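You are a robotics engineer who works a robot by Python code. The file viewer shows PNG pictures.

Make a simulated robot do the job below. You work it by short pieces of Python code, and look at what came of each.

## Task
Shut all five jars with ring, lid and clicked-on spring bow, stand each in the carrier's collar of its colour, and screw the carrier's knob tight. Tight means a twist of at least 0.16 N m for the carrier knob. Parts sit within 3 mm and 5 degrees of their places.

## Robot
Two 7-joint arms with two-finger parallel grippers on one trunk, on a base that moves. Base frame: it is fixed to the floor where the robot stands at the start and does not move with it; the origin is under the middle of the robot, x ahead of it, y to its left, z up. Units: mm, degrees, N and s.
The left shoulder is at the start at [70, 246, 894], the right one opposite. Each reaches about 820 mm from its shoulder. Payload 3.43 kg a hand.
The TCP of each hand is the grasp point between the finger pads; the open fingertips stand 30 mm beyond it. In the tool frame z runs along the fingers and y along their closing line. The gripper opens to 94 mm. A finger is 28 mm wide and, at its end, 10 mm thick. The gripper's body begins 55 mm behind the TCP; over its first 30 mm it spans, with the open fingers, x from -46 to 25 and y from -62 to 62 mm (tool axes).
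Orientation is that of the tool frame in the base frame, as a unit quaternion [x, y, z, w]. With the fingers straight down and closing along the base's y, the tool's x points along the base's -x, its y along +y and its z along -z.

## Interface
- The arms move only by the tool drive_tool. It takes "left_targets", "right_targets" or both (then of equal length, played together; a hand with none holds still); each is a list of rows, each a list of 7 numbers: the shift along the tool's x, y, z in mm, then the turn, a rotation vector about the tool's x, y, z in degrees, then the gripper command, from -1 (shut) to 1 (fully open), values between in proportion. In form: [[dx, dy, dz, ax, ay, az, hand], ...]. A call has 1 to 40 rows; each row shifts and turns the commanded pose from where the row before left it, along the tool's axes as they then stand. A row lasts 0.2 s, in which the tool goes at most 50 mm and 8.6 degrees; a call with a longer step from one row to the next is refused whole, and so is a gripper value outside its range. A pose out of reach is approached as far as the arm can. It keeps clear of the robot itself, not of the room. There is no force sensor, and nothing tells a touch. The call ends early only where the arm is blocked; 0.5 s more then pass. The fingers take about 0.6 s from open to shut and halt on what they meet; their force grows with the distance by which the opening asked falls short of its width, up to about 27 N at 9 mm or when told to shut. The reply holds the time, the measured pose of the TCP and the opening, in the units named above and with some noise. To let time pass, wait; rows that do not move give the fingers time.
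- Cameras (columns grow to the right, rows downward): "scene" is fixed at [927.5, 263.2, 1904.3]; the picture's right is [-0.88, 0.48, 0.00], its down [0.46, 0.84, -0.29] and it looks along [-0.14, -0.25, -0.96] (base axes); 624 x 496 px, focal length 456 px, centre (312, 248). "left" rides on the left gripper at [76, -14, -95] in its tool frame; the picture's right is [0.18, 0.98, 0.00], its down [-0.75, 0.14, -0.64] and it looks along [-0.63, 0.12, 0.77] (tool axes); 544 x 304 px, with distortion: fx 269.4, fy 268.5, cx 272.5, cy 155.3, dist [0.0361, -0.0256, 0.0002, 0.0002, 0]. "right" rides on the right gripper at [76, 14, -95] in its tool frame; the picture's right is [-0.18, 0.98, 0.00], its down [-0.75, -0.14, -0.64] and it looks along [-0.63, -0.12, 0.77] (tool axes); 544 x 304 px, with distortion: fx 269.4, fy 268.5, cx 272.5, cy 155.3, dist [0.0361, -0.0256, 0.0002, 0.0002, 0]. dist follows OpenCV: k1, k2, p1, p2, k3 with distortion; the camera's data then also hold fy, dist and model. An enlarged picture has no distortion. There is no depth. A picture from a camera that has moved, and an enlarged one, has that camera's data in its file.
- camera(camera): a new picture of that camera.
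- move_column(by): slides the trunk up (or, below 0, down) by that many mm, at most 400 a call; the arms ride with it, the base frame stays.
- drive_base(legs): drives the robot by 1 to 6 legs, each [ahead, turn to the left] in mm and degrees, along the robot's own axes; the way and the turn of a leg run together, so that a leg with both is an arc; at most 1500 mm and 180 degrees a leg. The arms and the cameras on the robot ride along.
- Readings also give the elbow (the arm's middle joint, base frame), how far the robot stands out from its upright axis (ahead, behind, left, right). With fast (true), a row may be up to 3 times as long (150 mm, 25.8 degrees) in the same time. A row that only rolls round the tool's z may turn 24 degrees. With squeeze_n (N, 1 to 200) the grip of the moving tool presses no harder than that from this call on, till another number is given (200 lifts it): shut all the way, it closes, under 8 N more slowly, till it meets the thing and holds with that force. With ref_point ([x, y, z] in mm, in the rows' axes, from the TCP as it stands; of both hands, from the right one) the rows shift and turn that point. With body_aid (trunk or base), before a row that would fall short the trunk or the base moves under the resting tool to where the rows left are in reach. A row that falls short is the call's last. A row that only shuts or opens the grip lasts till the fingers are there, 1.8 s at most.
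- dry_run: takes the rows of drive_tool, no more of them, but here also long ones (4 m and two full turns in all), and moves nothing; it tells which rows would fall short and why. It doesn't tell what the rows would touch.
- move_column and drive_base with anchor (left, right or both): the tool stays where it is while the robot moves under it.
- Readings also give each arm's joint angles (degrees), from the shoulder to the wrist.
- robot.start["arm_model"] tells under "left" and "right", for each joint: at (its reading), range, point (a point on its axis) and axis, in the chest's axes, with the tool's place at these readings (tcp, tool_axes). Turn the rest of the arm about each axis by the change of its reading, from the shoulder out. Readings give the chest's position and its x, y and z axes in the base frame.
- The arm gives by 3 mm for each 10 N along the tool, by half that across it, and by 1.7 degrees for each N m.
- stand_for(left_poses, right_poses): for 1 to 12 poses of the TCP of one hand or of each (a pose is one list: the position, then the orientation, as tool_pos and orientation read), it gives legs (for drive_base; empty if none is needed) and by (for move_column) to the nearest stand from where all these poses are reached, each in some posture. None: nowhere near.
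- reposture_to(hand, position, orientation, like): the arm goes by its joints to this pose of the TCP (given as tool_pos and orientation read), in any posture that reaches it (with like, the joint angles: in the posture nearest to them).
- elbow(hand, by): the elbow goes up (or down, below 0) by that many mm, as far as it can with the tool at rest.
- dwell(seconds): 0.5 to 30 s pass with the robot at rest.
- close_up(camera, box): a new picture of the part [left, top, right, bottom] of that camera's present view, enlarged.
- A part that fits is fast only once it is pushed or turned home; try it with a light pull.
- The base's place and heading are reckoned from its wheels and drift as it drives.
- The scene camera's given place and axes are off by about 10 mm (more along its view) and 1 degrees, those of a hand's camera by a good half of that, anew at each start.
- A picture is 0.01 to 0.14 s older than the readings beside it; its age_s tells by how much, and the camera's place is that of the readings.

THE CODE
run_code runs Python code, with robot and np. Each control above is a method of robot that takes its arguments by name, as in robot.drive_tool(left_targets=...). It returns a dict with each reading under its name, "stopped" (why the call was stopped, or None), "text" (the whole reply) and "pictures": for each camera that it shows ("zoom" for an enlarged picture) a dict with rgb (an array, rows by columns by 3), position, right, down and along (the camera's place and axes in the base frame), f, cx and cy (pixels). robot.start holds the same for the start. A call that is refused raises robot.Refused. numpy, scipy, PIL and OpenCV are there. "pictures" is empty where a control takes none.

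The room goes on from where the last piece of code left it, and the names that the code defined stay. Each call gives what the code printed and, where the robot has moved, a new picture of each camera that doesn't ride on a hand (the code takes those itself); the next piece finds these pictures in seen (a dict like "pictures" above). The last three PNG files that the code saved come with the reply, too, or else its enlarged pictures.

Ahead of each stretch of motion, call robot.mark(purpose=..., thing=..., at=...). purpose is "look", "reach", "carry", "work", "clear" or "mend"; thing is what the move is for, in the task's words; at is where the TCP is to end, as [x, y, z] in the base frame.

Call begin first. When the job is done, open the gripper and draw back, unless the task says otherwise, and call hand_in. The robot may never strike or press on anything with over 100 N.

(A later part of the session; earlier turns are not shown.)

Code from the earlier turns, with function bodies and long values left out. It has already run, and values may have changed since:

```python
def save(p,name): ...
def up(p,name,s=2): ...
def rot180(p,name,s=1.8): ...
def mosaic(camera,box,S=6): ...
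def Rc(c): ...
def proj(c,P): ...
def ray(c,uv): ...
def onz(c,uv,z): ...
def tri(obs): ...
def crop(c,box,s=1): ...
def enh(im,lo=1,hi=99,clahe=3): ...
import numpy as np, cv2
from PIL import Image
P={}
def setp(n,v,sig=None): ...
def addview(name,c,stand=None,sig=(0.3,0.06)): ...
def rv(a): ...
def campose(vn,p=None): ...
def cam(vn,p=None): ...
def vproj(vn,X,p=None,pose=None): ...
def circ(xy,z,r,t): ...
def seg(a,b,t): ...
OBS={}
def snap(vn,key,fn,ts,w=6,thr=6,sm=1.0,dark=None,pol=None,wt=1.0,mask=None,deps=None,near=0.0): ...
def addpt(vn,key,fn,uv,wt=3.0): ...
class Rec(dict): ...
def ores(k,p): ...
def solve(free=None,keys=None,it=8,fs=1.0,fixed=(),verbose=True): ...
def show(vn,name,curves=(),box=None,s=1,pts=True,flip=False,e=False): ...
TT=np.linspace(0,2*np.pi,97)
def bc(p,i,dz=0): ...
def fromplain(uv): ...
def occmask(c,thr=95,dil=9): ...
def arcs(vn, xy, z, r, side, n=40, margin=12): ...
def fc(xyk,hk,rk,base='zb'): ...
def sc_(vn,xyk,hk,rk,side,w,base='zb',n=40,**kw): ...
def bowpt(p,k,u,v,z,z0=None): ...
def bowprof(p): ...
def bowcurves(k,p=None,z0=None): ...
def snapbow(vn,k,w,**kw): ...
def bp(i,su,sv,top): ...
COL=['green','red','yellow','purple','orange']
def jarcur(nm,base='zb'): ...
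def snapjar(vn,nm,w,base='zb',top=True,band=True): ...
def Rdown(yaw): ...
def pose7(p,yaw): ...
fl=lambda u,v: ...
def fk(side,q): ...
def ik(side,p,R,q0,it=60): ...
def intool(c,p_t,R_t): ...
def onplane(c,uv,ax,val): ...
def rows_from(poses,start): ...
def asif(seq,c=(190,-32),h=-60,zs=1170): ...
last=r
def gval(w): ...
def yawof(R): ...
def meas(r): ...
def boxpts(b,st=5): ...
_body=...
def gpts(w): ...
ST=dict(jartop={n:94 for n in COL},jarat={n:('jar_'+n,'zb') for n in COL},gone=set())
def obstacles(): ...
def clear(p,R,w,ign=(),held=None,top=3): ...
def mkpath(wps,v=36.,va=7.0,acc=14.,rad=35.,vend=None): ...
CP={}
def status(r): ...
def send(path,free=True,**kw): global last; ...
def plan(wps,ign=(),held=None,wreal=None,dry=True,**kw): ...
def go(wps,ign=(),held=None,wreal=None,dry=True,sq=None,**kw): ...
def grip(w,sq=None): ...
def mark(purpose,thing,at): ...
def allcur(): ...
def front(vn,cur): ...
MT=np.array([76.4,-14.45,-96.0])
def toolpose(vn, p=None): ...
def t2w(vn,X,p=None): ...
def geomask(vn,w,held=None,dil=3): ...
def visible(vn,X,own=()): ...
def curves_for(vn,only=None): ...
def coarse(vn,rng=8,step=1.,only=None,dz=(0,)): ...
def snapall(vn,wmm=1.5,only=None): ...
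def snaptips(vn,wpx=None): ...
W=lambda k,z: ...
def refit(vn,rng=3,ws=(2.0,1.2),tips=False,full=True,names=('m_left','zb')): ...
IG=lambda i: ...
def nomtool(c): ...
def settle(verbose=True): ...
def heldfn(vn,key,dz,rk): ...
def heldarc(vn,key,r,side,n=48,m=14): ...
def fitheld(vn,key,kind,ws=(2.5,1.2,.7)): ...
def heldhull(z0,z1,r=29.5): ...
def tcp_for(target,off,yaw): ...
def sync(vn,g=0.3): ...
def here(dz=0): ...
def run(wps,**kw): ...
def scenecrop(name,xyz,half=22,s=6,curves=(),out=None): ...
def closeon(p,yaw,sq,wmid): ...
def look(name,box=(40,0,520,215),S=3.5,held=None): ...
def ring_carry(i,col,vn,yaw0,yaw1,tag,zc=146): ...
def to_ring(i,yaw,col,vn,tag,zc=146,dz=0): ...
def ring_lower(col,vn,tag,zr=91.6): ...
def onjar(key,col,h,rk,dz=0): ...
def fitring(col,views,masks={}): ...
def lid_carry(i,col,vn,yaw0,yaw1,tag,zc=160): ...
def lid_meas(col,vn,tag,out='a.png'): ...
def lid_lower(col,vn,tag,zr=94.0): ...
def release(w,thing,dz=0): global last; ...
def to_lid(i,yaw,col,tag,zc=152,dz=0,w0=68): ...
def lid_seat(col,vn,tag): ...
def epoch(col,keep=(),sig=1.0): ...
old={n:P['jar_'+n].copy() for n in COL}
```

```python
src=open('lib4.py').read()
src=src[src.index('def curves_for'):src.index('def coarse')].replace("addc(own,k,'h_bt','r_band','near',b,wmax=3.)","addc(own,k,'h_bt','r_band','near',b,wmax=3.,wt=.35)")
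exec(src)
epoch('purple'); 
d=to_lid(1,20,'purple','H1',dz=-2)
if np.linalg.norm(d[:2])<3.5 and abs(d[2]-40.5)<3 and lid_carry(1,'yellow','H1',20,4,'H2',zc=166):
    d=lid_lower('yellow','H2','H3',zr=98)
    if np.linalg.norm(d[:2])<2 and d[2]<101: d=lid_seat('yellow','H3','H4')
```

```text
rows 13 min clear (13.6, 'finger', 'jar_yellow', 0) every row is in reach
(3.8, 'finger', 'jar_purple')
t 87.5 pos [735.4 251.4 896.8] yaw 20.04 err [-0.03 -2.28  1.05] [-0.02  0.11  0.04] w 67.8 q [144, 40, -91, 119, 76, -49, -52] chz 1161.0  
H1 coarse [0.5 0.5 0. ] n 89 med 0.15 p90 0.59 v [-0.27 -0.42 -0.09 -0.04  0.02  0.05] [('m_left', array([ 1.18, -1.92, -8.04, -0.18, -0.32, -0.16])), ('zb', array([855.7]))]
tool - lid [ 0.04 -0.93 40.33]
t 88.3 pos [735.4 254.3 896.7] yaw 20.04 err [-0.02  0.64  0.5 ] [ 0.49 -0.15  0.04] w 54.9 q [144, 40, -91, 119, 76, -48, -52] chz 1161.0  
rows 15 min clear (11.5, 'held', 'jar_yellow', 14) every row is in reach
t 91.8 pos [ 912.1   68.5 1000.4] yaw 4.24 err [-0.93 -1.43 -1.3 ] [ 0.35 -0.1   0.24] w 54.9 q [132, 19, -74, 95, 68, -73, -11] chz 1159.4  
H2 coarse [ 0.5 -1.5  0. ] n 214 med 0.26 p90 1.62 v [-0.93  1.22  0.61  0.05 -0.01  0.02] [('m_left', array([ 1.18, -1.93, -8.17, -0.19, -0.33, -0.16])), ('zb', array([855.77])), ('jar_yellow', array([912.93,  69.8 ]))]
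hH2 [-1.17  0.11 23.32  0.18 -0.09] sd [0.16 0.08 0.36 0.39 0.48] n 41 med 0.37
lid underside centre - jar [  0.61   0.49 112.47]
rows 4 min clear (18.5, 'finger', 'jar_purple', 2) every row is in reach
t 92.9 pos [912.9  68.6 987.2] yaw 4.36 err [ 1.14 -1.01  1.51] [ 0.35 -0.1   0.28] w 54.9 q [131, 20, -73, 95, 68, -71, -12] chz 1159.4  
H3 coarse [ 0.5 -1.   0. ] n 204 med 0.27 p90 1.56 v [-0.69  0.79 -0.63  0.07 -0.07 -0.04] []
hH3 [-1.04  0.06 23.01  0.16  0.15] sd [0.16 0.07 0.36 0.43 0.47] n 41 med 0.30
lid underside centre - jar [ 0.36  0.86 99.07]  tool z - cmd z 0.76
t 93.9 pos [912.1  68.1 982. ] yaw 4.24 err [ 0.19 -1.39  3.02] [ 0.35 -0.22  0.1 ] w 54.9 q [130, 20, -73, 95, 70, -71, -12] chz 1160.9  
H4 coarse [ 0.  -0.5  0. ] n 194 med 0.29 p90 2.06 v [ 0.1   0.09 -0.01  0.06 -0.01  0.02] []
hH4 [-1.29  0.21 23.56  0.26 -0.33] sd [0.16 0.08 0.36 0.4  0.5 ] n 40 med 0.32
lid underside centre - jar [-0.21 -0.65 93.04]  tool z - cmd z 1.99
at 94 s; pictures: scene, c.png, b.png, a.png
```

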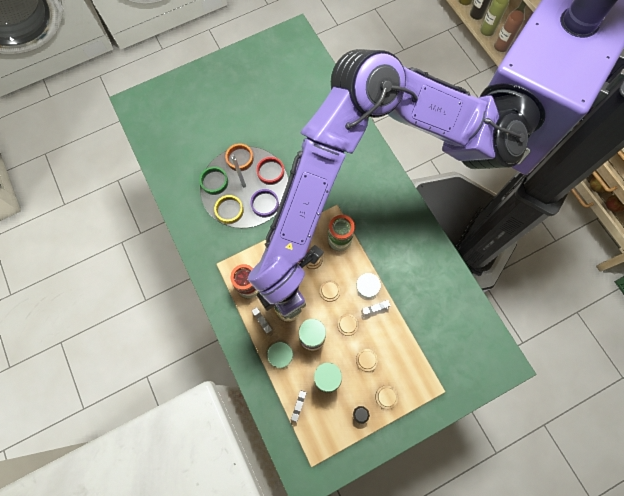

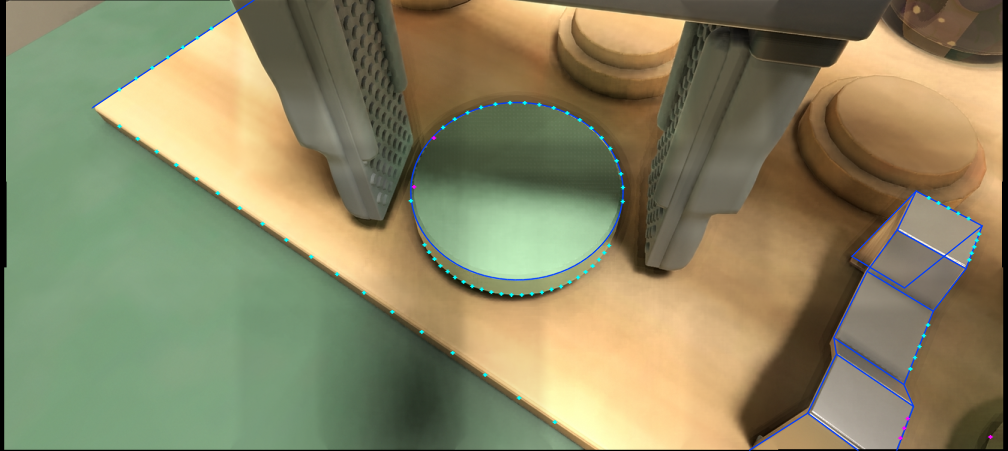

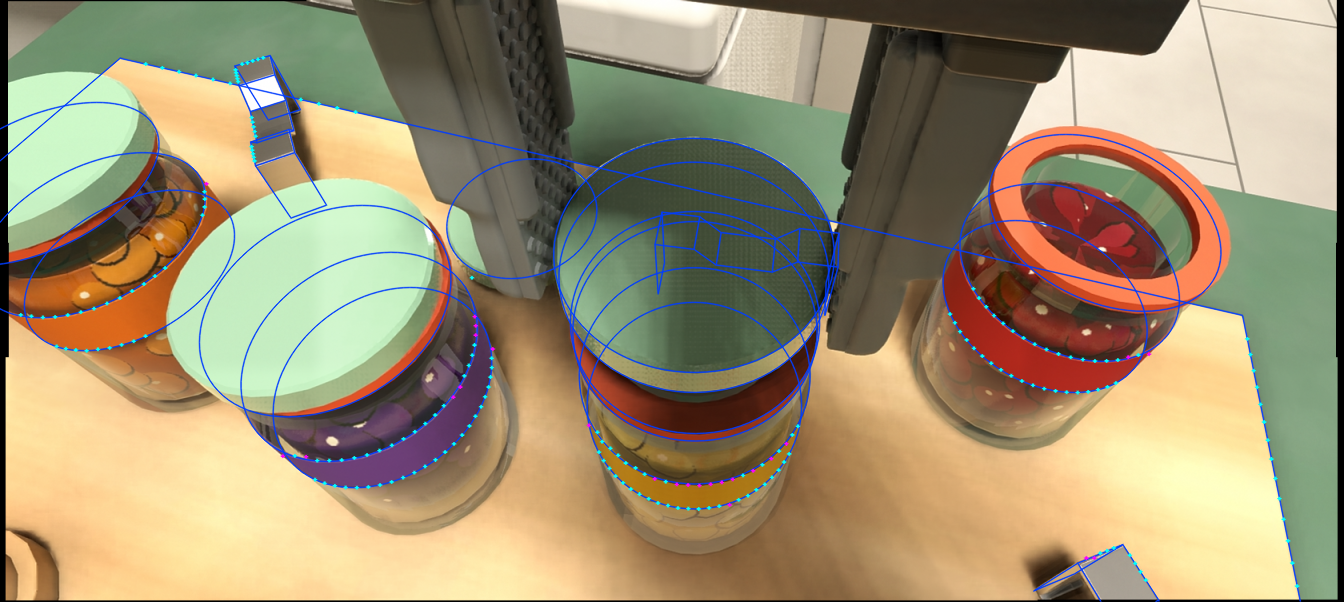

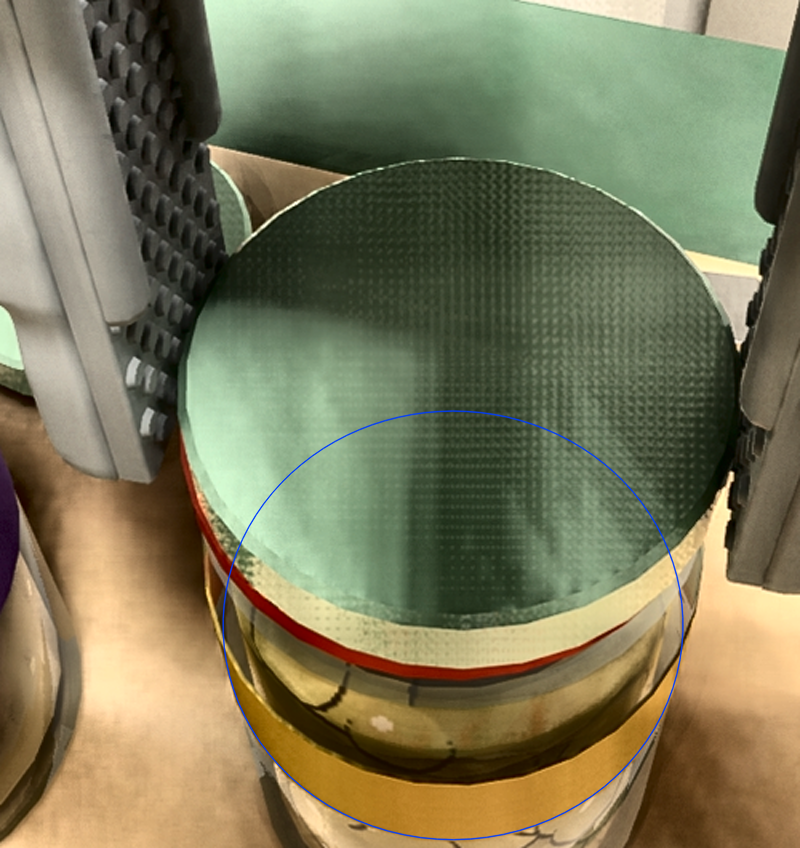

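```python
R,t=toolpose('H4'); cen=t+R@MT
def boxcur(b):
    c=np.array([[x,y,z] for x in b[:2] for y in b[2:4] for z in b[4:]],float)
    return [t+c[[i,j]]@R.T for i in range(8) for j in range(i) if bin(i^j).count('1')==1]
scenecrop('Sc',(cen+t+[0,0,80])/2,half=45,s=6)
show('Sc','a.png',boxcur([55,97,-36,8,-120,-75])+boxcur([-46,25,-62,62,-85,-55]),s=2.2);
```

```text
at 94 s; pictures: a.png
```

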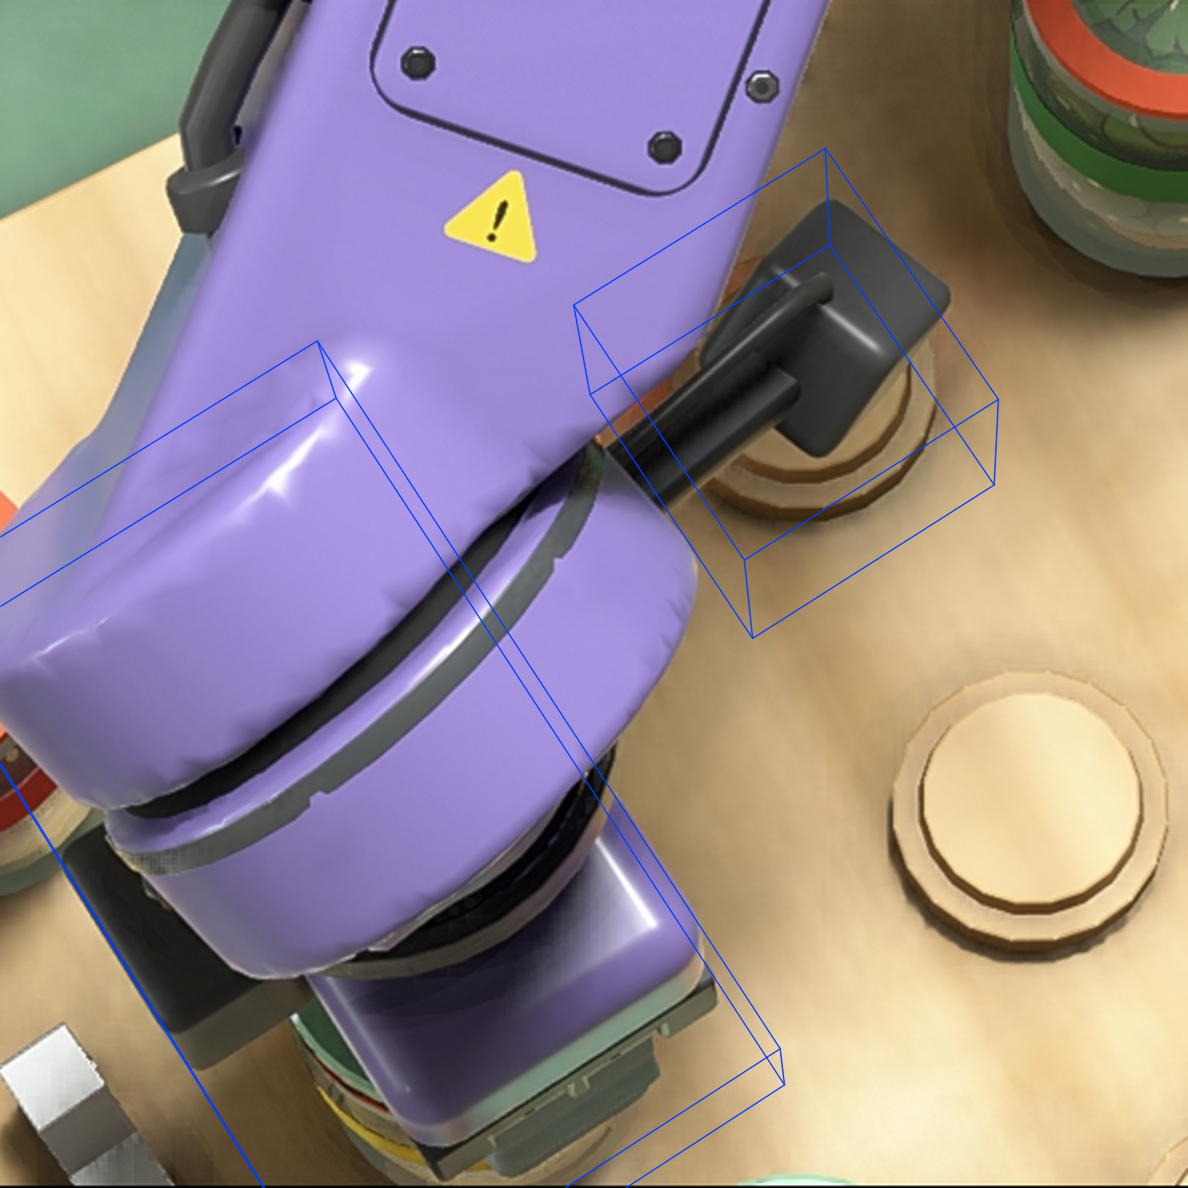

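```python
_body['cam']=boxpts([58,100,-32,4,-125,-82],8)
def to_lid(i,yaw,col,tag,zc=152,dz=0,w0=68,z2=None,rad=40):
    ST['jartop'][col]=104; y0=CP['yaw']
    CP['w']=w0; wps=[(np.r_[CP['p'][:2],P['zb'][0]+zc],y0,w0),(W('lid%d'%i,z2 or zc-10),yaw,68),(W('lid%d'%i,40.2),yaw,68)]
    path,ok=plan(wps,ign=('lid%d'%i,'jar_'+col),rad=rad); assert ok
    c=min(clear(p,Rdown(y),w,('lid%d'%i,),top=1)[0] for p,y,w in path); print(c); assert c[0]>1.5
    release(w0,'lid',dz); mark('reach','lid',W('lid%d'%i,40.5)); send(path)
    look(tag); refit(tag); R,t=toolpose(tag); d=t-W('lid%d'%i,0); print('tool - lid',d)
    show(tag,'c.png',front(tag,allcur()),flip=True,s=.6)
    return d
epoch('yellow')
d=to_lid(3,28,'yellow','I1',dz=-1.5,z2=150,rad=30)
if np.linalg.norm(d[:2])<3.5 and abs(d[2]-40.5)<3 and lid_carry(3,'red','I1',28,4,'I2',zc=166):
    d=lid_lower('red','I2','I3',zr=98)
    if np.linalg.norm(d[:2])<2 and d[2]<101: d=lid_seat('red','I3','I4')
```

```text
rows 11 min clear (9.3, 'finger', 'bow3.4', 10) every row is in reach
(4.3, 'finger', 'jar_yellow')
t 97.3 pos [979.5 152.5 896.4] yaw 27.66 err [ 1.71 -0.75  0.43] [-0.31 -0.19 -0.34] w 68.2 q [119, 47, -66, 68, 69, -70, 10] chz 1161.1  
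I1 coarse [-0.5 -0.5  0. ] n 89 med 0.25 p90 1.18 v [ 0.47  0.44 -0.06 -0.04 -0.    0.04] [('m_left', array([ 1.12, -1.9 , -8.21, -0.17, -0.31, -0.15])), ('zb', array([855.82]))]
tool - lid [ 1.    0.5  40.06]
t 98.2 pos [978.8 151.5 897. ] yaw 28.02 err [ 1.05 -1.72  0.68] [ 0.17 -0.19  0.02] w 54.8 q [119, 46, -67, 69, 69, -70, 10] chz 1161.1  
rows 13 min clear (11.5, 'held', 'jar_red', 12) every row is in reach
t 101.4 pos [ 967.1  -25.2 1001.9] yaw 4.13 err [-1.35 -2.17  0.08] [ 0.12 -0.11  0.13] w 54.8 q [124, 20, -67, 78, 70, -80, 8] chz 1160.8  
I2 coarse [-0.5 -1.   0. ] n 136 med 0.17 p90 1.33 v [ 0.23  0.56 -0.08  0.07 -0.02 -0.04] [('m_left', array([ 1.14, -1.91, -8.22, -0.18, -0.31, -0.15])), ('zb', array([855.82])), ('jar_red', array([968.45, -23.05]))]
hI2 [ 0.02  0.05 22.48 -0.13  0.42] sd [0.15 0.07 0.34 0.39 0.45] n 41 med 0.29
lid underside centre - jar [ -1.73  -2.03 114.87]
rows 4 min clear (39.5, 'finger', 'jar_yellow', 2) every row is in reach
t 102.7 pos [969.5 -23.3 985.5] yaw 4.13 err [ 1.03 -0.19  0.6 ] [ 0.12 -0.11  0.08] w 54.8 q [123, 21, -65, 78, 70, -78, 6] chz 1160.8  
I3 coarse [1.5 0.5 0. ] n 128 med 0.24 p90 1.50 v [-1.18 -0.2  -0.19 -0.02  0.02 -0.01] []
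hI3 [-0.08  0.07 22.74 -0.6   0.19] sd [0.16 0.08 0.35 0.41 0.47] n 41 med 0.30
lid underside centre - jar [ 1.05  0.85 98.5 ]  tool z - cmd z 0.75
t 103.6 pos [969.2 -24.  981.8] yaw 4.13 err [ 0.89 -0.73  3.05] [ 0.   -0.11  0.05] w 54.8 q [123, 21, -65, 78, 70, -77, 6] chz 1161.8  
I4 coarse [2. 0. 0.] n 127 med 0.22 p90 1.53 v [-1.    0.13 -1.28 -0.04  0.07  0.08] []
hI4 [-0.08  0.07 22.7  -1.01  0.09] sd [0.15 0.08 0.34 0.38 0.47] n 41 med 0.26
lid underside centre - jar [-0.79  0.26 93.92]  tool z - cmd z 2.29
at 104 s; pictures: scene, c.png, b.png, a.png
```

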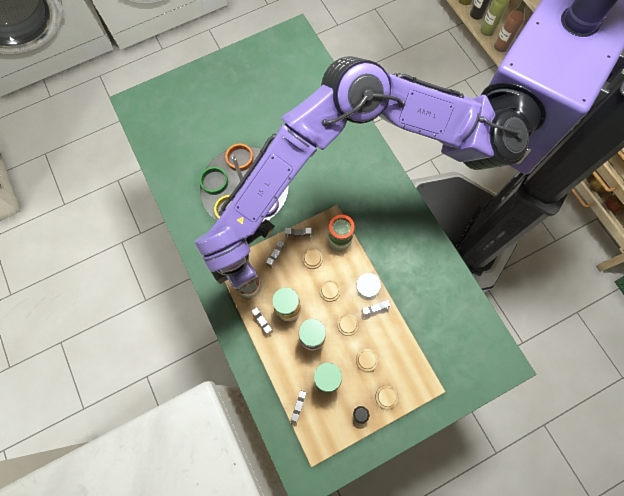

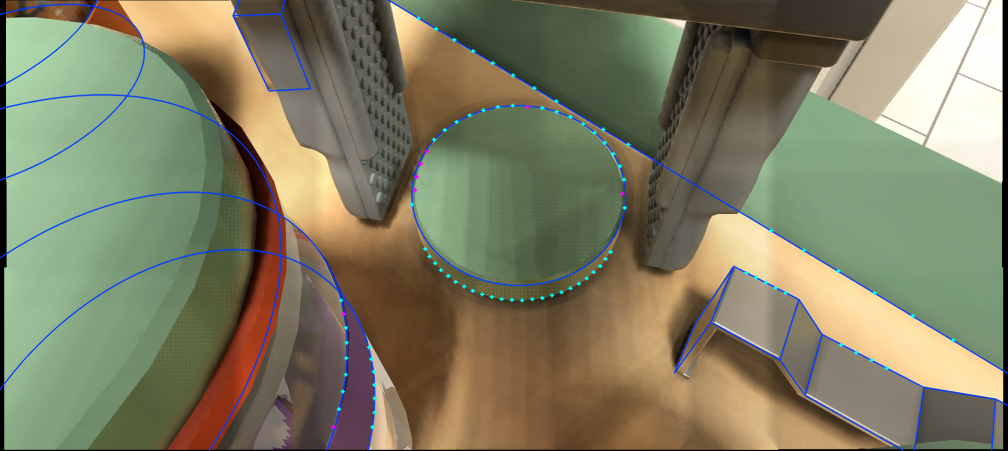

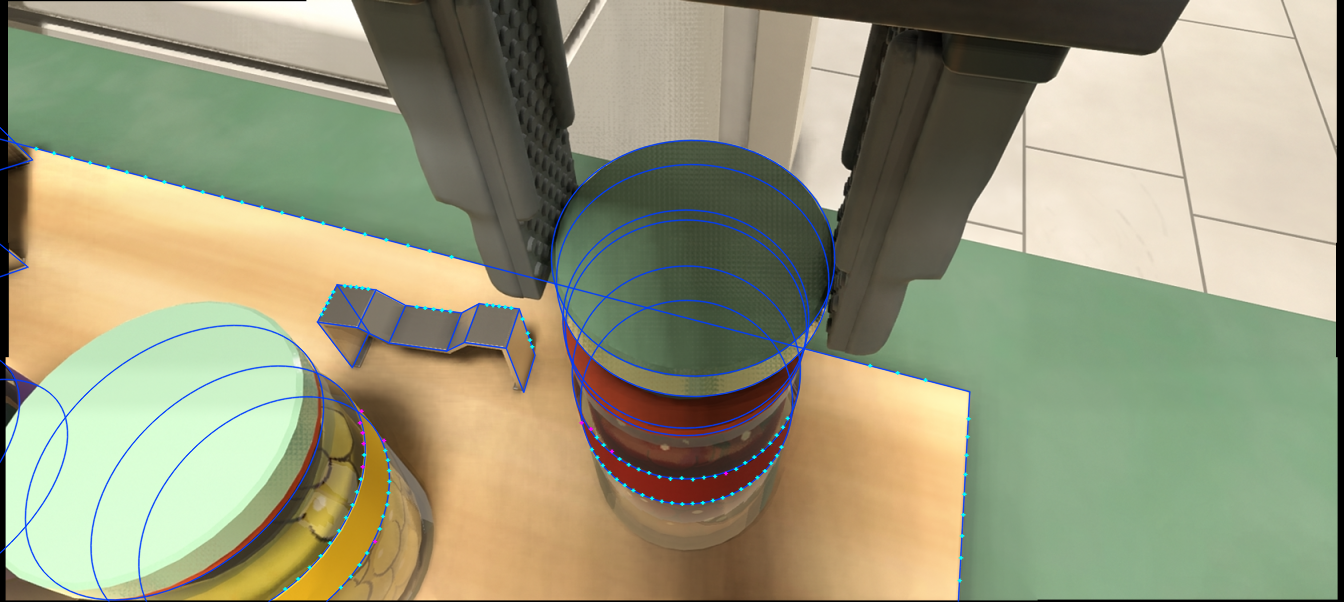

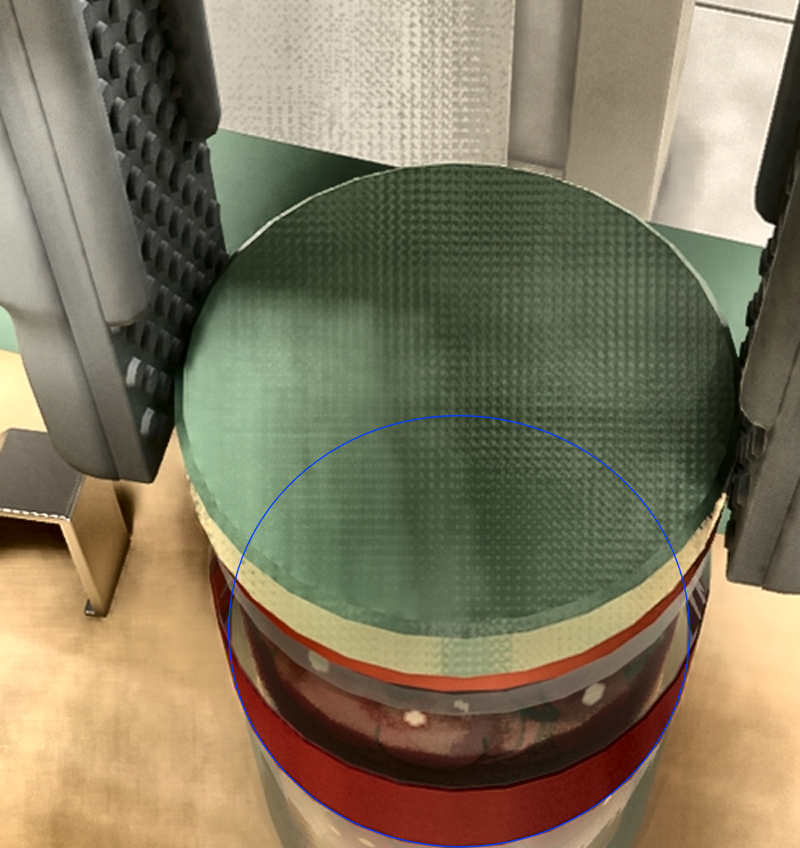

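```python
def lid_seat(col,vn,tag,g=0.5):
    sync(vn); k='h'+vn; d=t2w(vn,P[k][:3]+[0,0,8.6])-W('jar_'+col,0); yaw=CP['yaw']
    p=here()-[g*d[0],g*d[1],0]; dz=d[2]-94.6
    send([(p+[0,0,-dz*.4],yaw,0),(p+[0,0,-dz*.9],yaw,0),(p+[0,0,-dz-3.2],yaw,0)])
    return lid_meas(col,vn,tag)
epoch('red'); epoch('green')
d=to_lid(0,46,'red','J1',dz=-1.5,zc=156,z2=150,rad=40)
scenecrop('Sg',W('jar_green',92),out='a.png')
if np.linalg.norm(d[:2])<3.5 and abs(d[2]-40.5)<3 and lid_carry(0,'green','J1',46,52,'J2',zc=162):
    fitring('green',['J2'])
    d=lid_lower('green','J2','J3',zr=98)
    if np.linalg.norm(d[:2])<2 and d[2]<101: d=lid_seat('green','J3','J4')
```

```text
rows 15 min clear (13.0, 'finger', 'bow2.4', 12) every row is in reach
(4.3, 'finger', 'jar_red')
t 107.9 pos [726.  111.6 896.8] yaw 45.65 err [ 0.15 -0.53  0.78] [-0.06 -0.15 -0.35] w 68.2 q [133, 17, -71, 135, 88, -47, -18] chz 1160.8  
J1 coarse [-0.5 -1.   0. ] n 56 med 0.20 p90 0.53 v [ 0.16  0.61  0.68  0.03 -0.01  0.  ] [('m_left', array([ 1.11, -1.87, -8.29, -0.17, -0.3 , -0.16])), ('zb', array([855.86]))]
tool - lid [-0.11 -0.28 39.21]
t 108.8 pos [726.5 112.6 896.5] yaw 46.01 err [0.63 0.52 0.14] [-0.12 -0.3   0.01] w 54.3 q [133, 17, -71, 135, 88, -47, -18] chz 1160.8  
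rows 11 min clear (11.5, 'held', 'jar_green', 10) every row is in reach
t 112.1 pos [ 725.7  -20.1 1003. ] yaw 52.05 err [ 0.57 -0.64  1.14] [-0.   -0.26  0.05] w 54.3 q [145, -16, -64, 138, 68, -60, 35] chz 1161.2  
J2 coarse [-1.5 -0.5  0. ] n 169 med 0.29 p90 1.07 v [ 1.53  0.36 -0.52  0.01 -0.07  0.06] [('m_left', array([ 1.13, -1.84, -8.51, -0.17, -0.31, -0.16])), ('zb', array([856.04])), ('jar_green', array([724.8 , -19.58]))]
hJ2 [-0.11 -0.04 21.85 -0.58  0.51] sd [0.17 0.07 0.37 0.39 0.47] n 41 med 0.28
lid underside centre - jar [  0.51   1.07 116.15]
ro_green [ 0.03  0.12 -0.01  0.73 -0.87] sd [0.22 0.38 1.64 2.15 1.92] n 24 med 0.21
rows 4 min clear (68.6, 'held', 'bow0.4', 3) every row is in reach
t 113.3 pos [723.8 -20.3 984. ] yaw 51.95 err [-0.9  -0.66 -0.49] [-0.   -0.26 -0.06] w 54.3 q [144, -13, -61, 138, 70, -56, 32] chz 1161.2  
J3 coarse [-0.5  0.5  0. ] n 153 med 0.32 p90 1.30 v [ 0.04 -0.74  1.35  0.01 -0.06 -0.03] []
hJ3 [-0.13 -0.08 21.88 -0.66  0.6 ] sd [0.16 0.07 0.35 0.37 0.45] n 41 med 0.27
lid underside centre - jar [-0.53 -0.22 96.97]  tool z - cmd z -1.01
t 114.4 pos [726.1 -19.5 982.5] yaw 51.95 err [1.83 0.24 4.58] [-0.2   0.16 -0.05] w 54.3 q [144, -12, -61, 138, 70, -56, 32] chz 1159.9  
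J4 coarse [-2.  -0.5  0. ] n 153 med 0.35 p90 1.38 v [ 1.03  0.18  0.67  0.07 -0.14  0.05] []
hJ4 [-0.31 -0.01 22.25 -0.77  0.16] sd [0.16 0.07 0.35 0.38 0.46] n 41 med 0.28
lid underside centre - jar [-0.17 -0.11 94.9 ]  tool z - cmd z 3.88
at 114 s; pictures: scene, c.png, b.png, a.png
```

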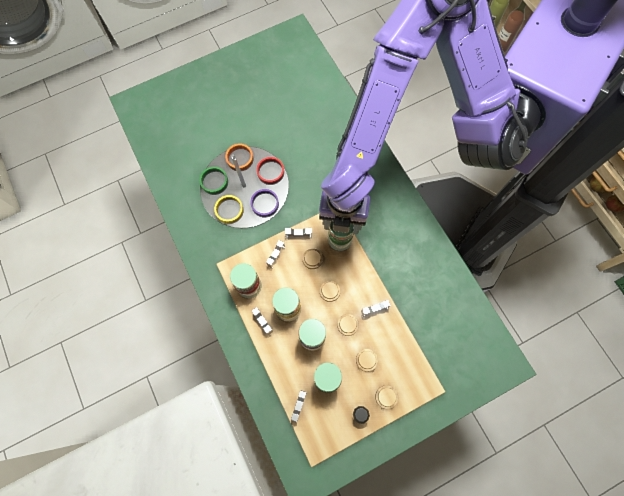

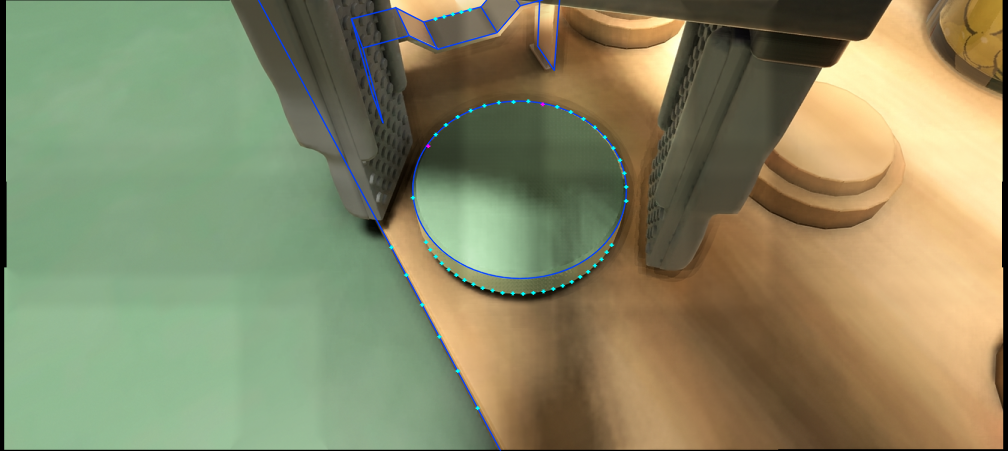

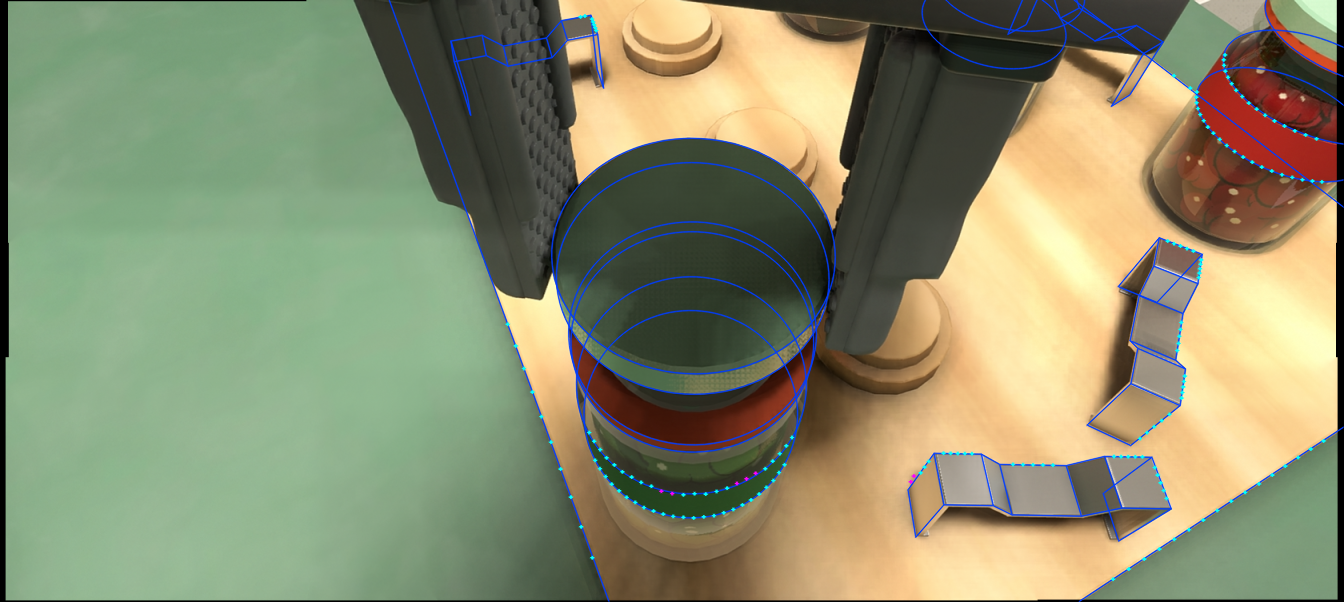

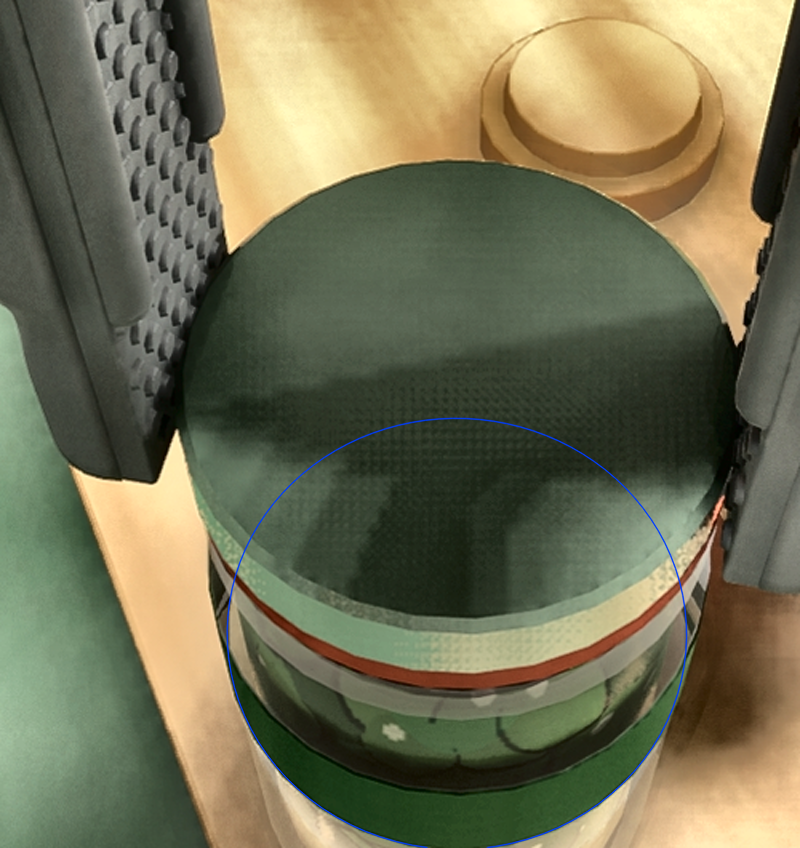

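```python
def zoomon(name,X,half=45,S=6):
    c=robot.camera(camera='left')['pictures']['left']
    c0=dict(c); uv=proj(dict(c,position=np.array(c['position'])),np.array([X],float))[0]
    l=float(np.clip(uv[0]-half,0,544-2*half)); t=float(np.clip(uv[1]-half*.8,0,304-1.6*half))
    return look(name,box=(l,t,l+2*half,t+1.6*half),S=S)
zoomon('Z1',W('bow0',10),half=70); P['v_Z1'][:]=P['v_J4']
show('Z1','a.png',[],s=2,flip=True)
a=show('B1',None,[],box=(1280,330,1680,640),s=2.6,flip=True,pts=False); Image.fromarray(a).save('b.png')
a=show('I4',None,[],box=(950,220,1400,480),s=3,flip=True,pts=False); Image.fromarray(a).save('c.png')
print(P['bowg'])
```

```text
[30.92  6.95 32.44 17.5   9.72  8.01]
at 114 s; pictures: a.png, b.png, c.png
```

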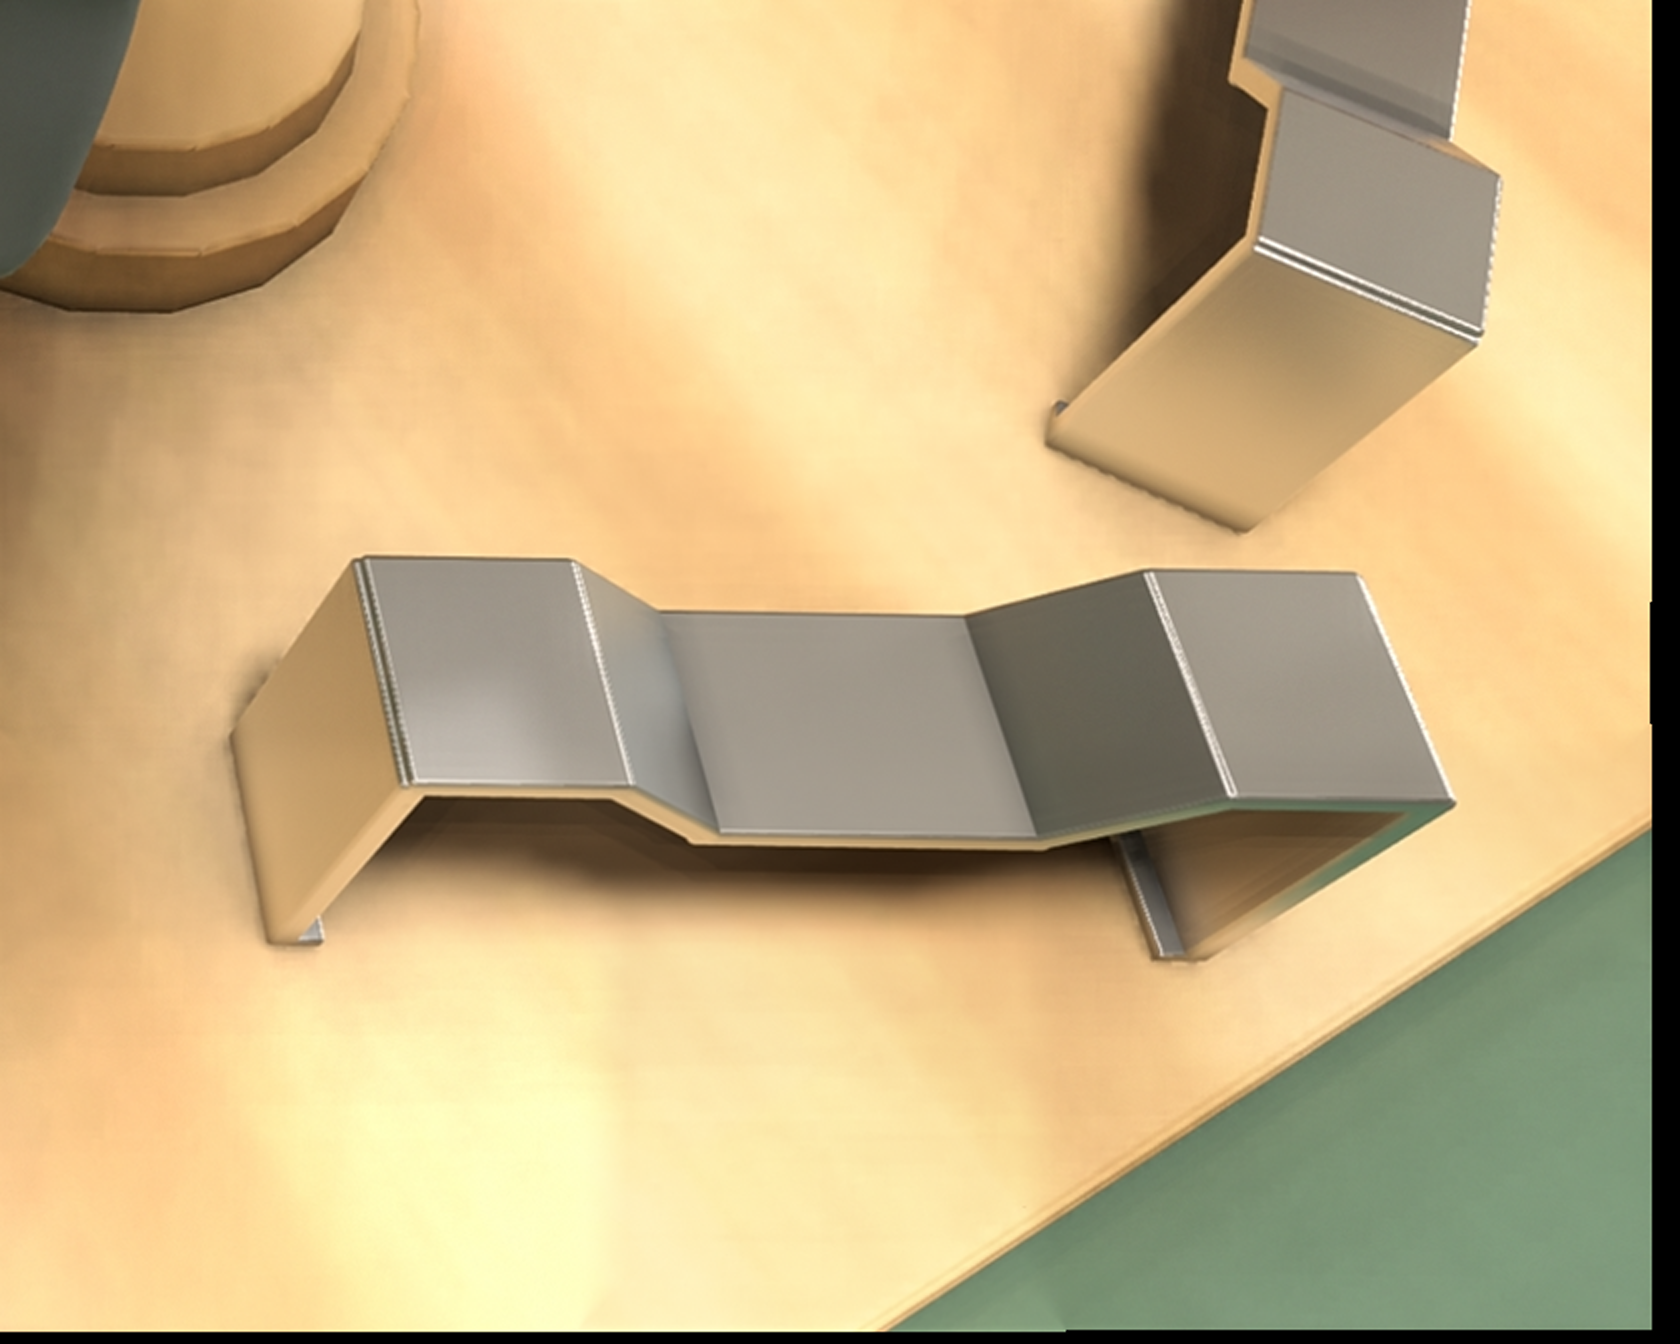

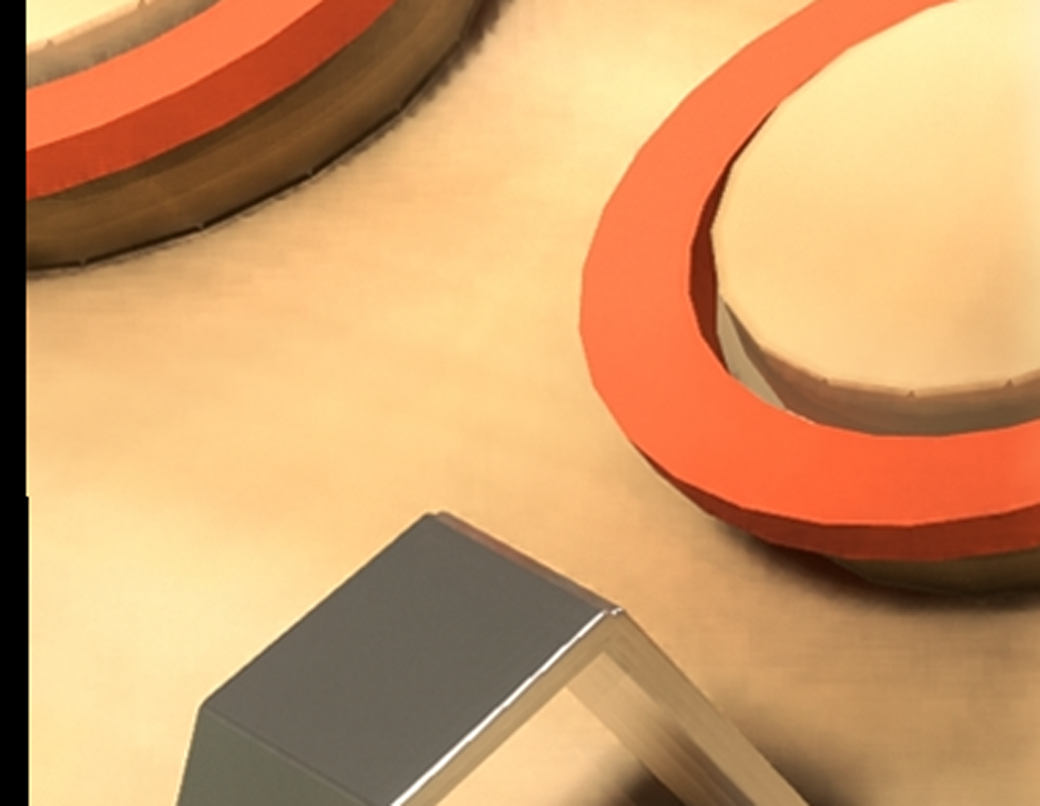

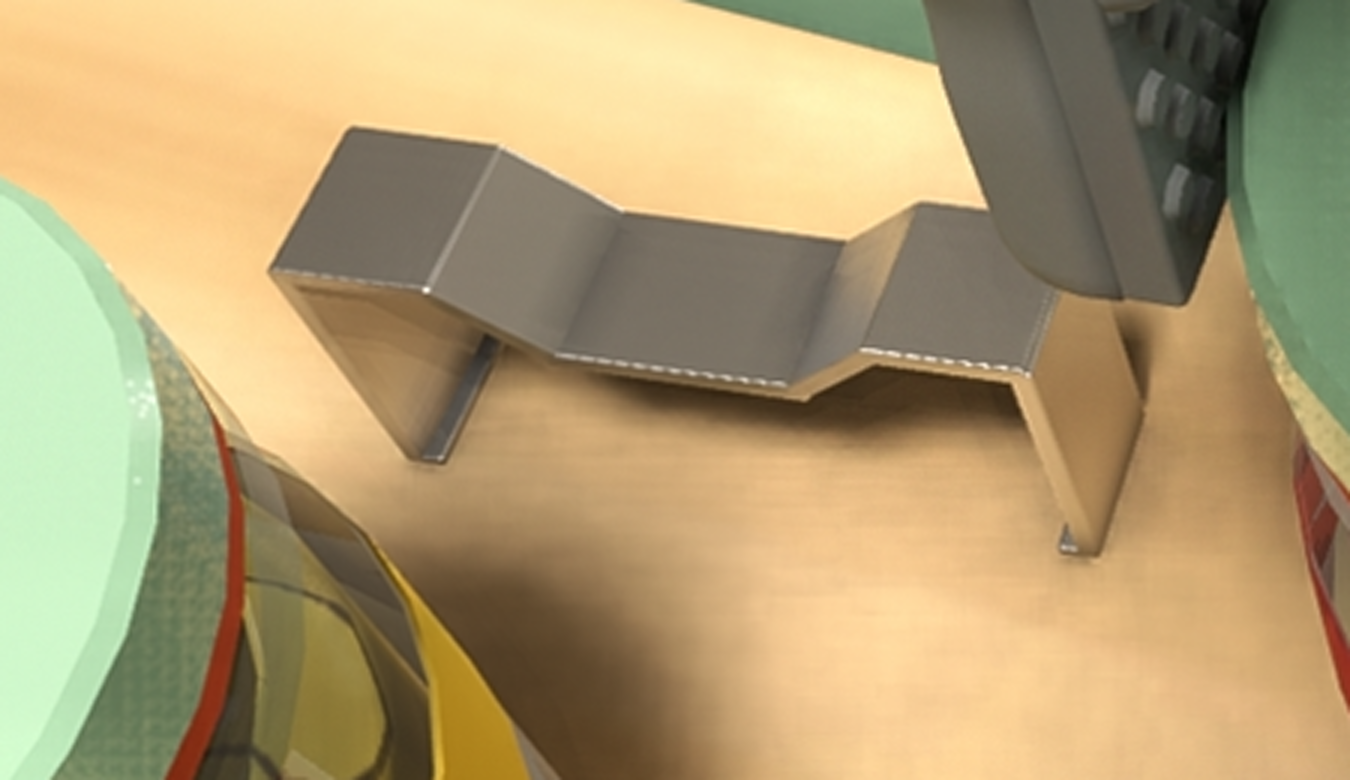

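```python
def bowyaw(i,near):
    y=P['bow%d'%i][2]-90
    return y-180*np.round((y-near)/180)
def to_bow(i,yaw,col,tag,zg=52,zc=152,z2=150,dz=0,w0=68,thing='lid',top=104,rad=30,wb=73):
    ST['jartop'][col]=top; y0=CP['yaw']
    CP['w']=w0; wps=[(np.r_[CP['p'][:2],P['zb'][0]+zc],y0,w0),(W('bow%d'%i,z2),yaw,wb),(W('bow%d'%i,zg),yaw,wb)]
    path,ok=plan(wps,ign=('bow%d'%i,'jar_'+col),rad=rad); assert ok
    c=min(clear(p,Rdown(y),w,('bow%d'%i,),top=1)[0] for p,y,w in path); print(c); assert c[0]>1.5
    release(w0,thing,dz); mark('reach','spring bow',W('bow%d'%i,zg)); send(path)
    look(tag); refit(tag); R,t=toolpose(tag); d=t-W('bow%d'%i,0); print('tool - bow',d,'yaw diff',yawof(R)-bowyaw(i,yaw))
    show(tag,'c.png',front(tag,allcur()),flip=True,s=.8)
    return d
epoch('green')
d=to_bow(0,bowyaw(0,60),'green','K1',dz=-2.5)
```

```text
rows 10 min clear (8.8, 'finger', 'bow1.4', 8) every row is in reach
(4.2, 'finger', 'jar_green')
t 117.9 pos [808.5 -79.2 909.1] yaw 61.85 err [ 1.67 -0.48  1.06] [0.04 0.16 0.15] w 72.6 q [128, 0, -52, 116, 75, -53, 48] chz 1159.6  
K1 coarse [0.5 0.  0. ] n 104 med 0.74 p90 1.96 v [-0.6  -0.02 -0.2   0.02  0.03  0.  ] [('m_left', array([ 1.17, -1.83, -8.72, -0.18, -0.32, -0.16])), ('zb', array([856.13]))]
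tool - bow [ 0.55  0.55 51.95] yaw diff 0.150492794614685
at 118 s; pictures: scene, c.png
```

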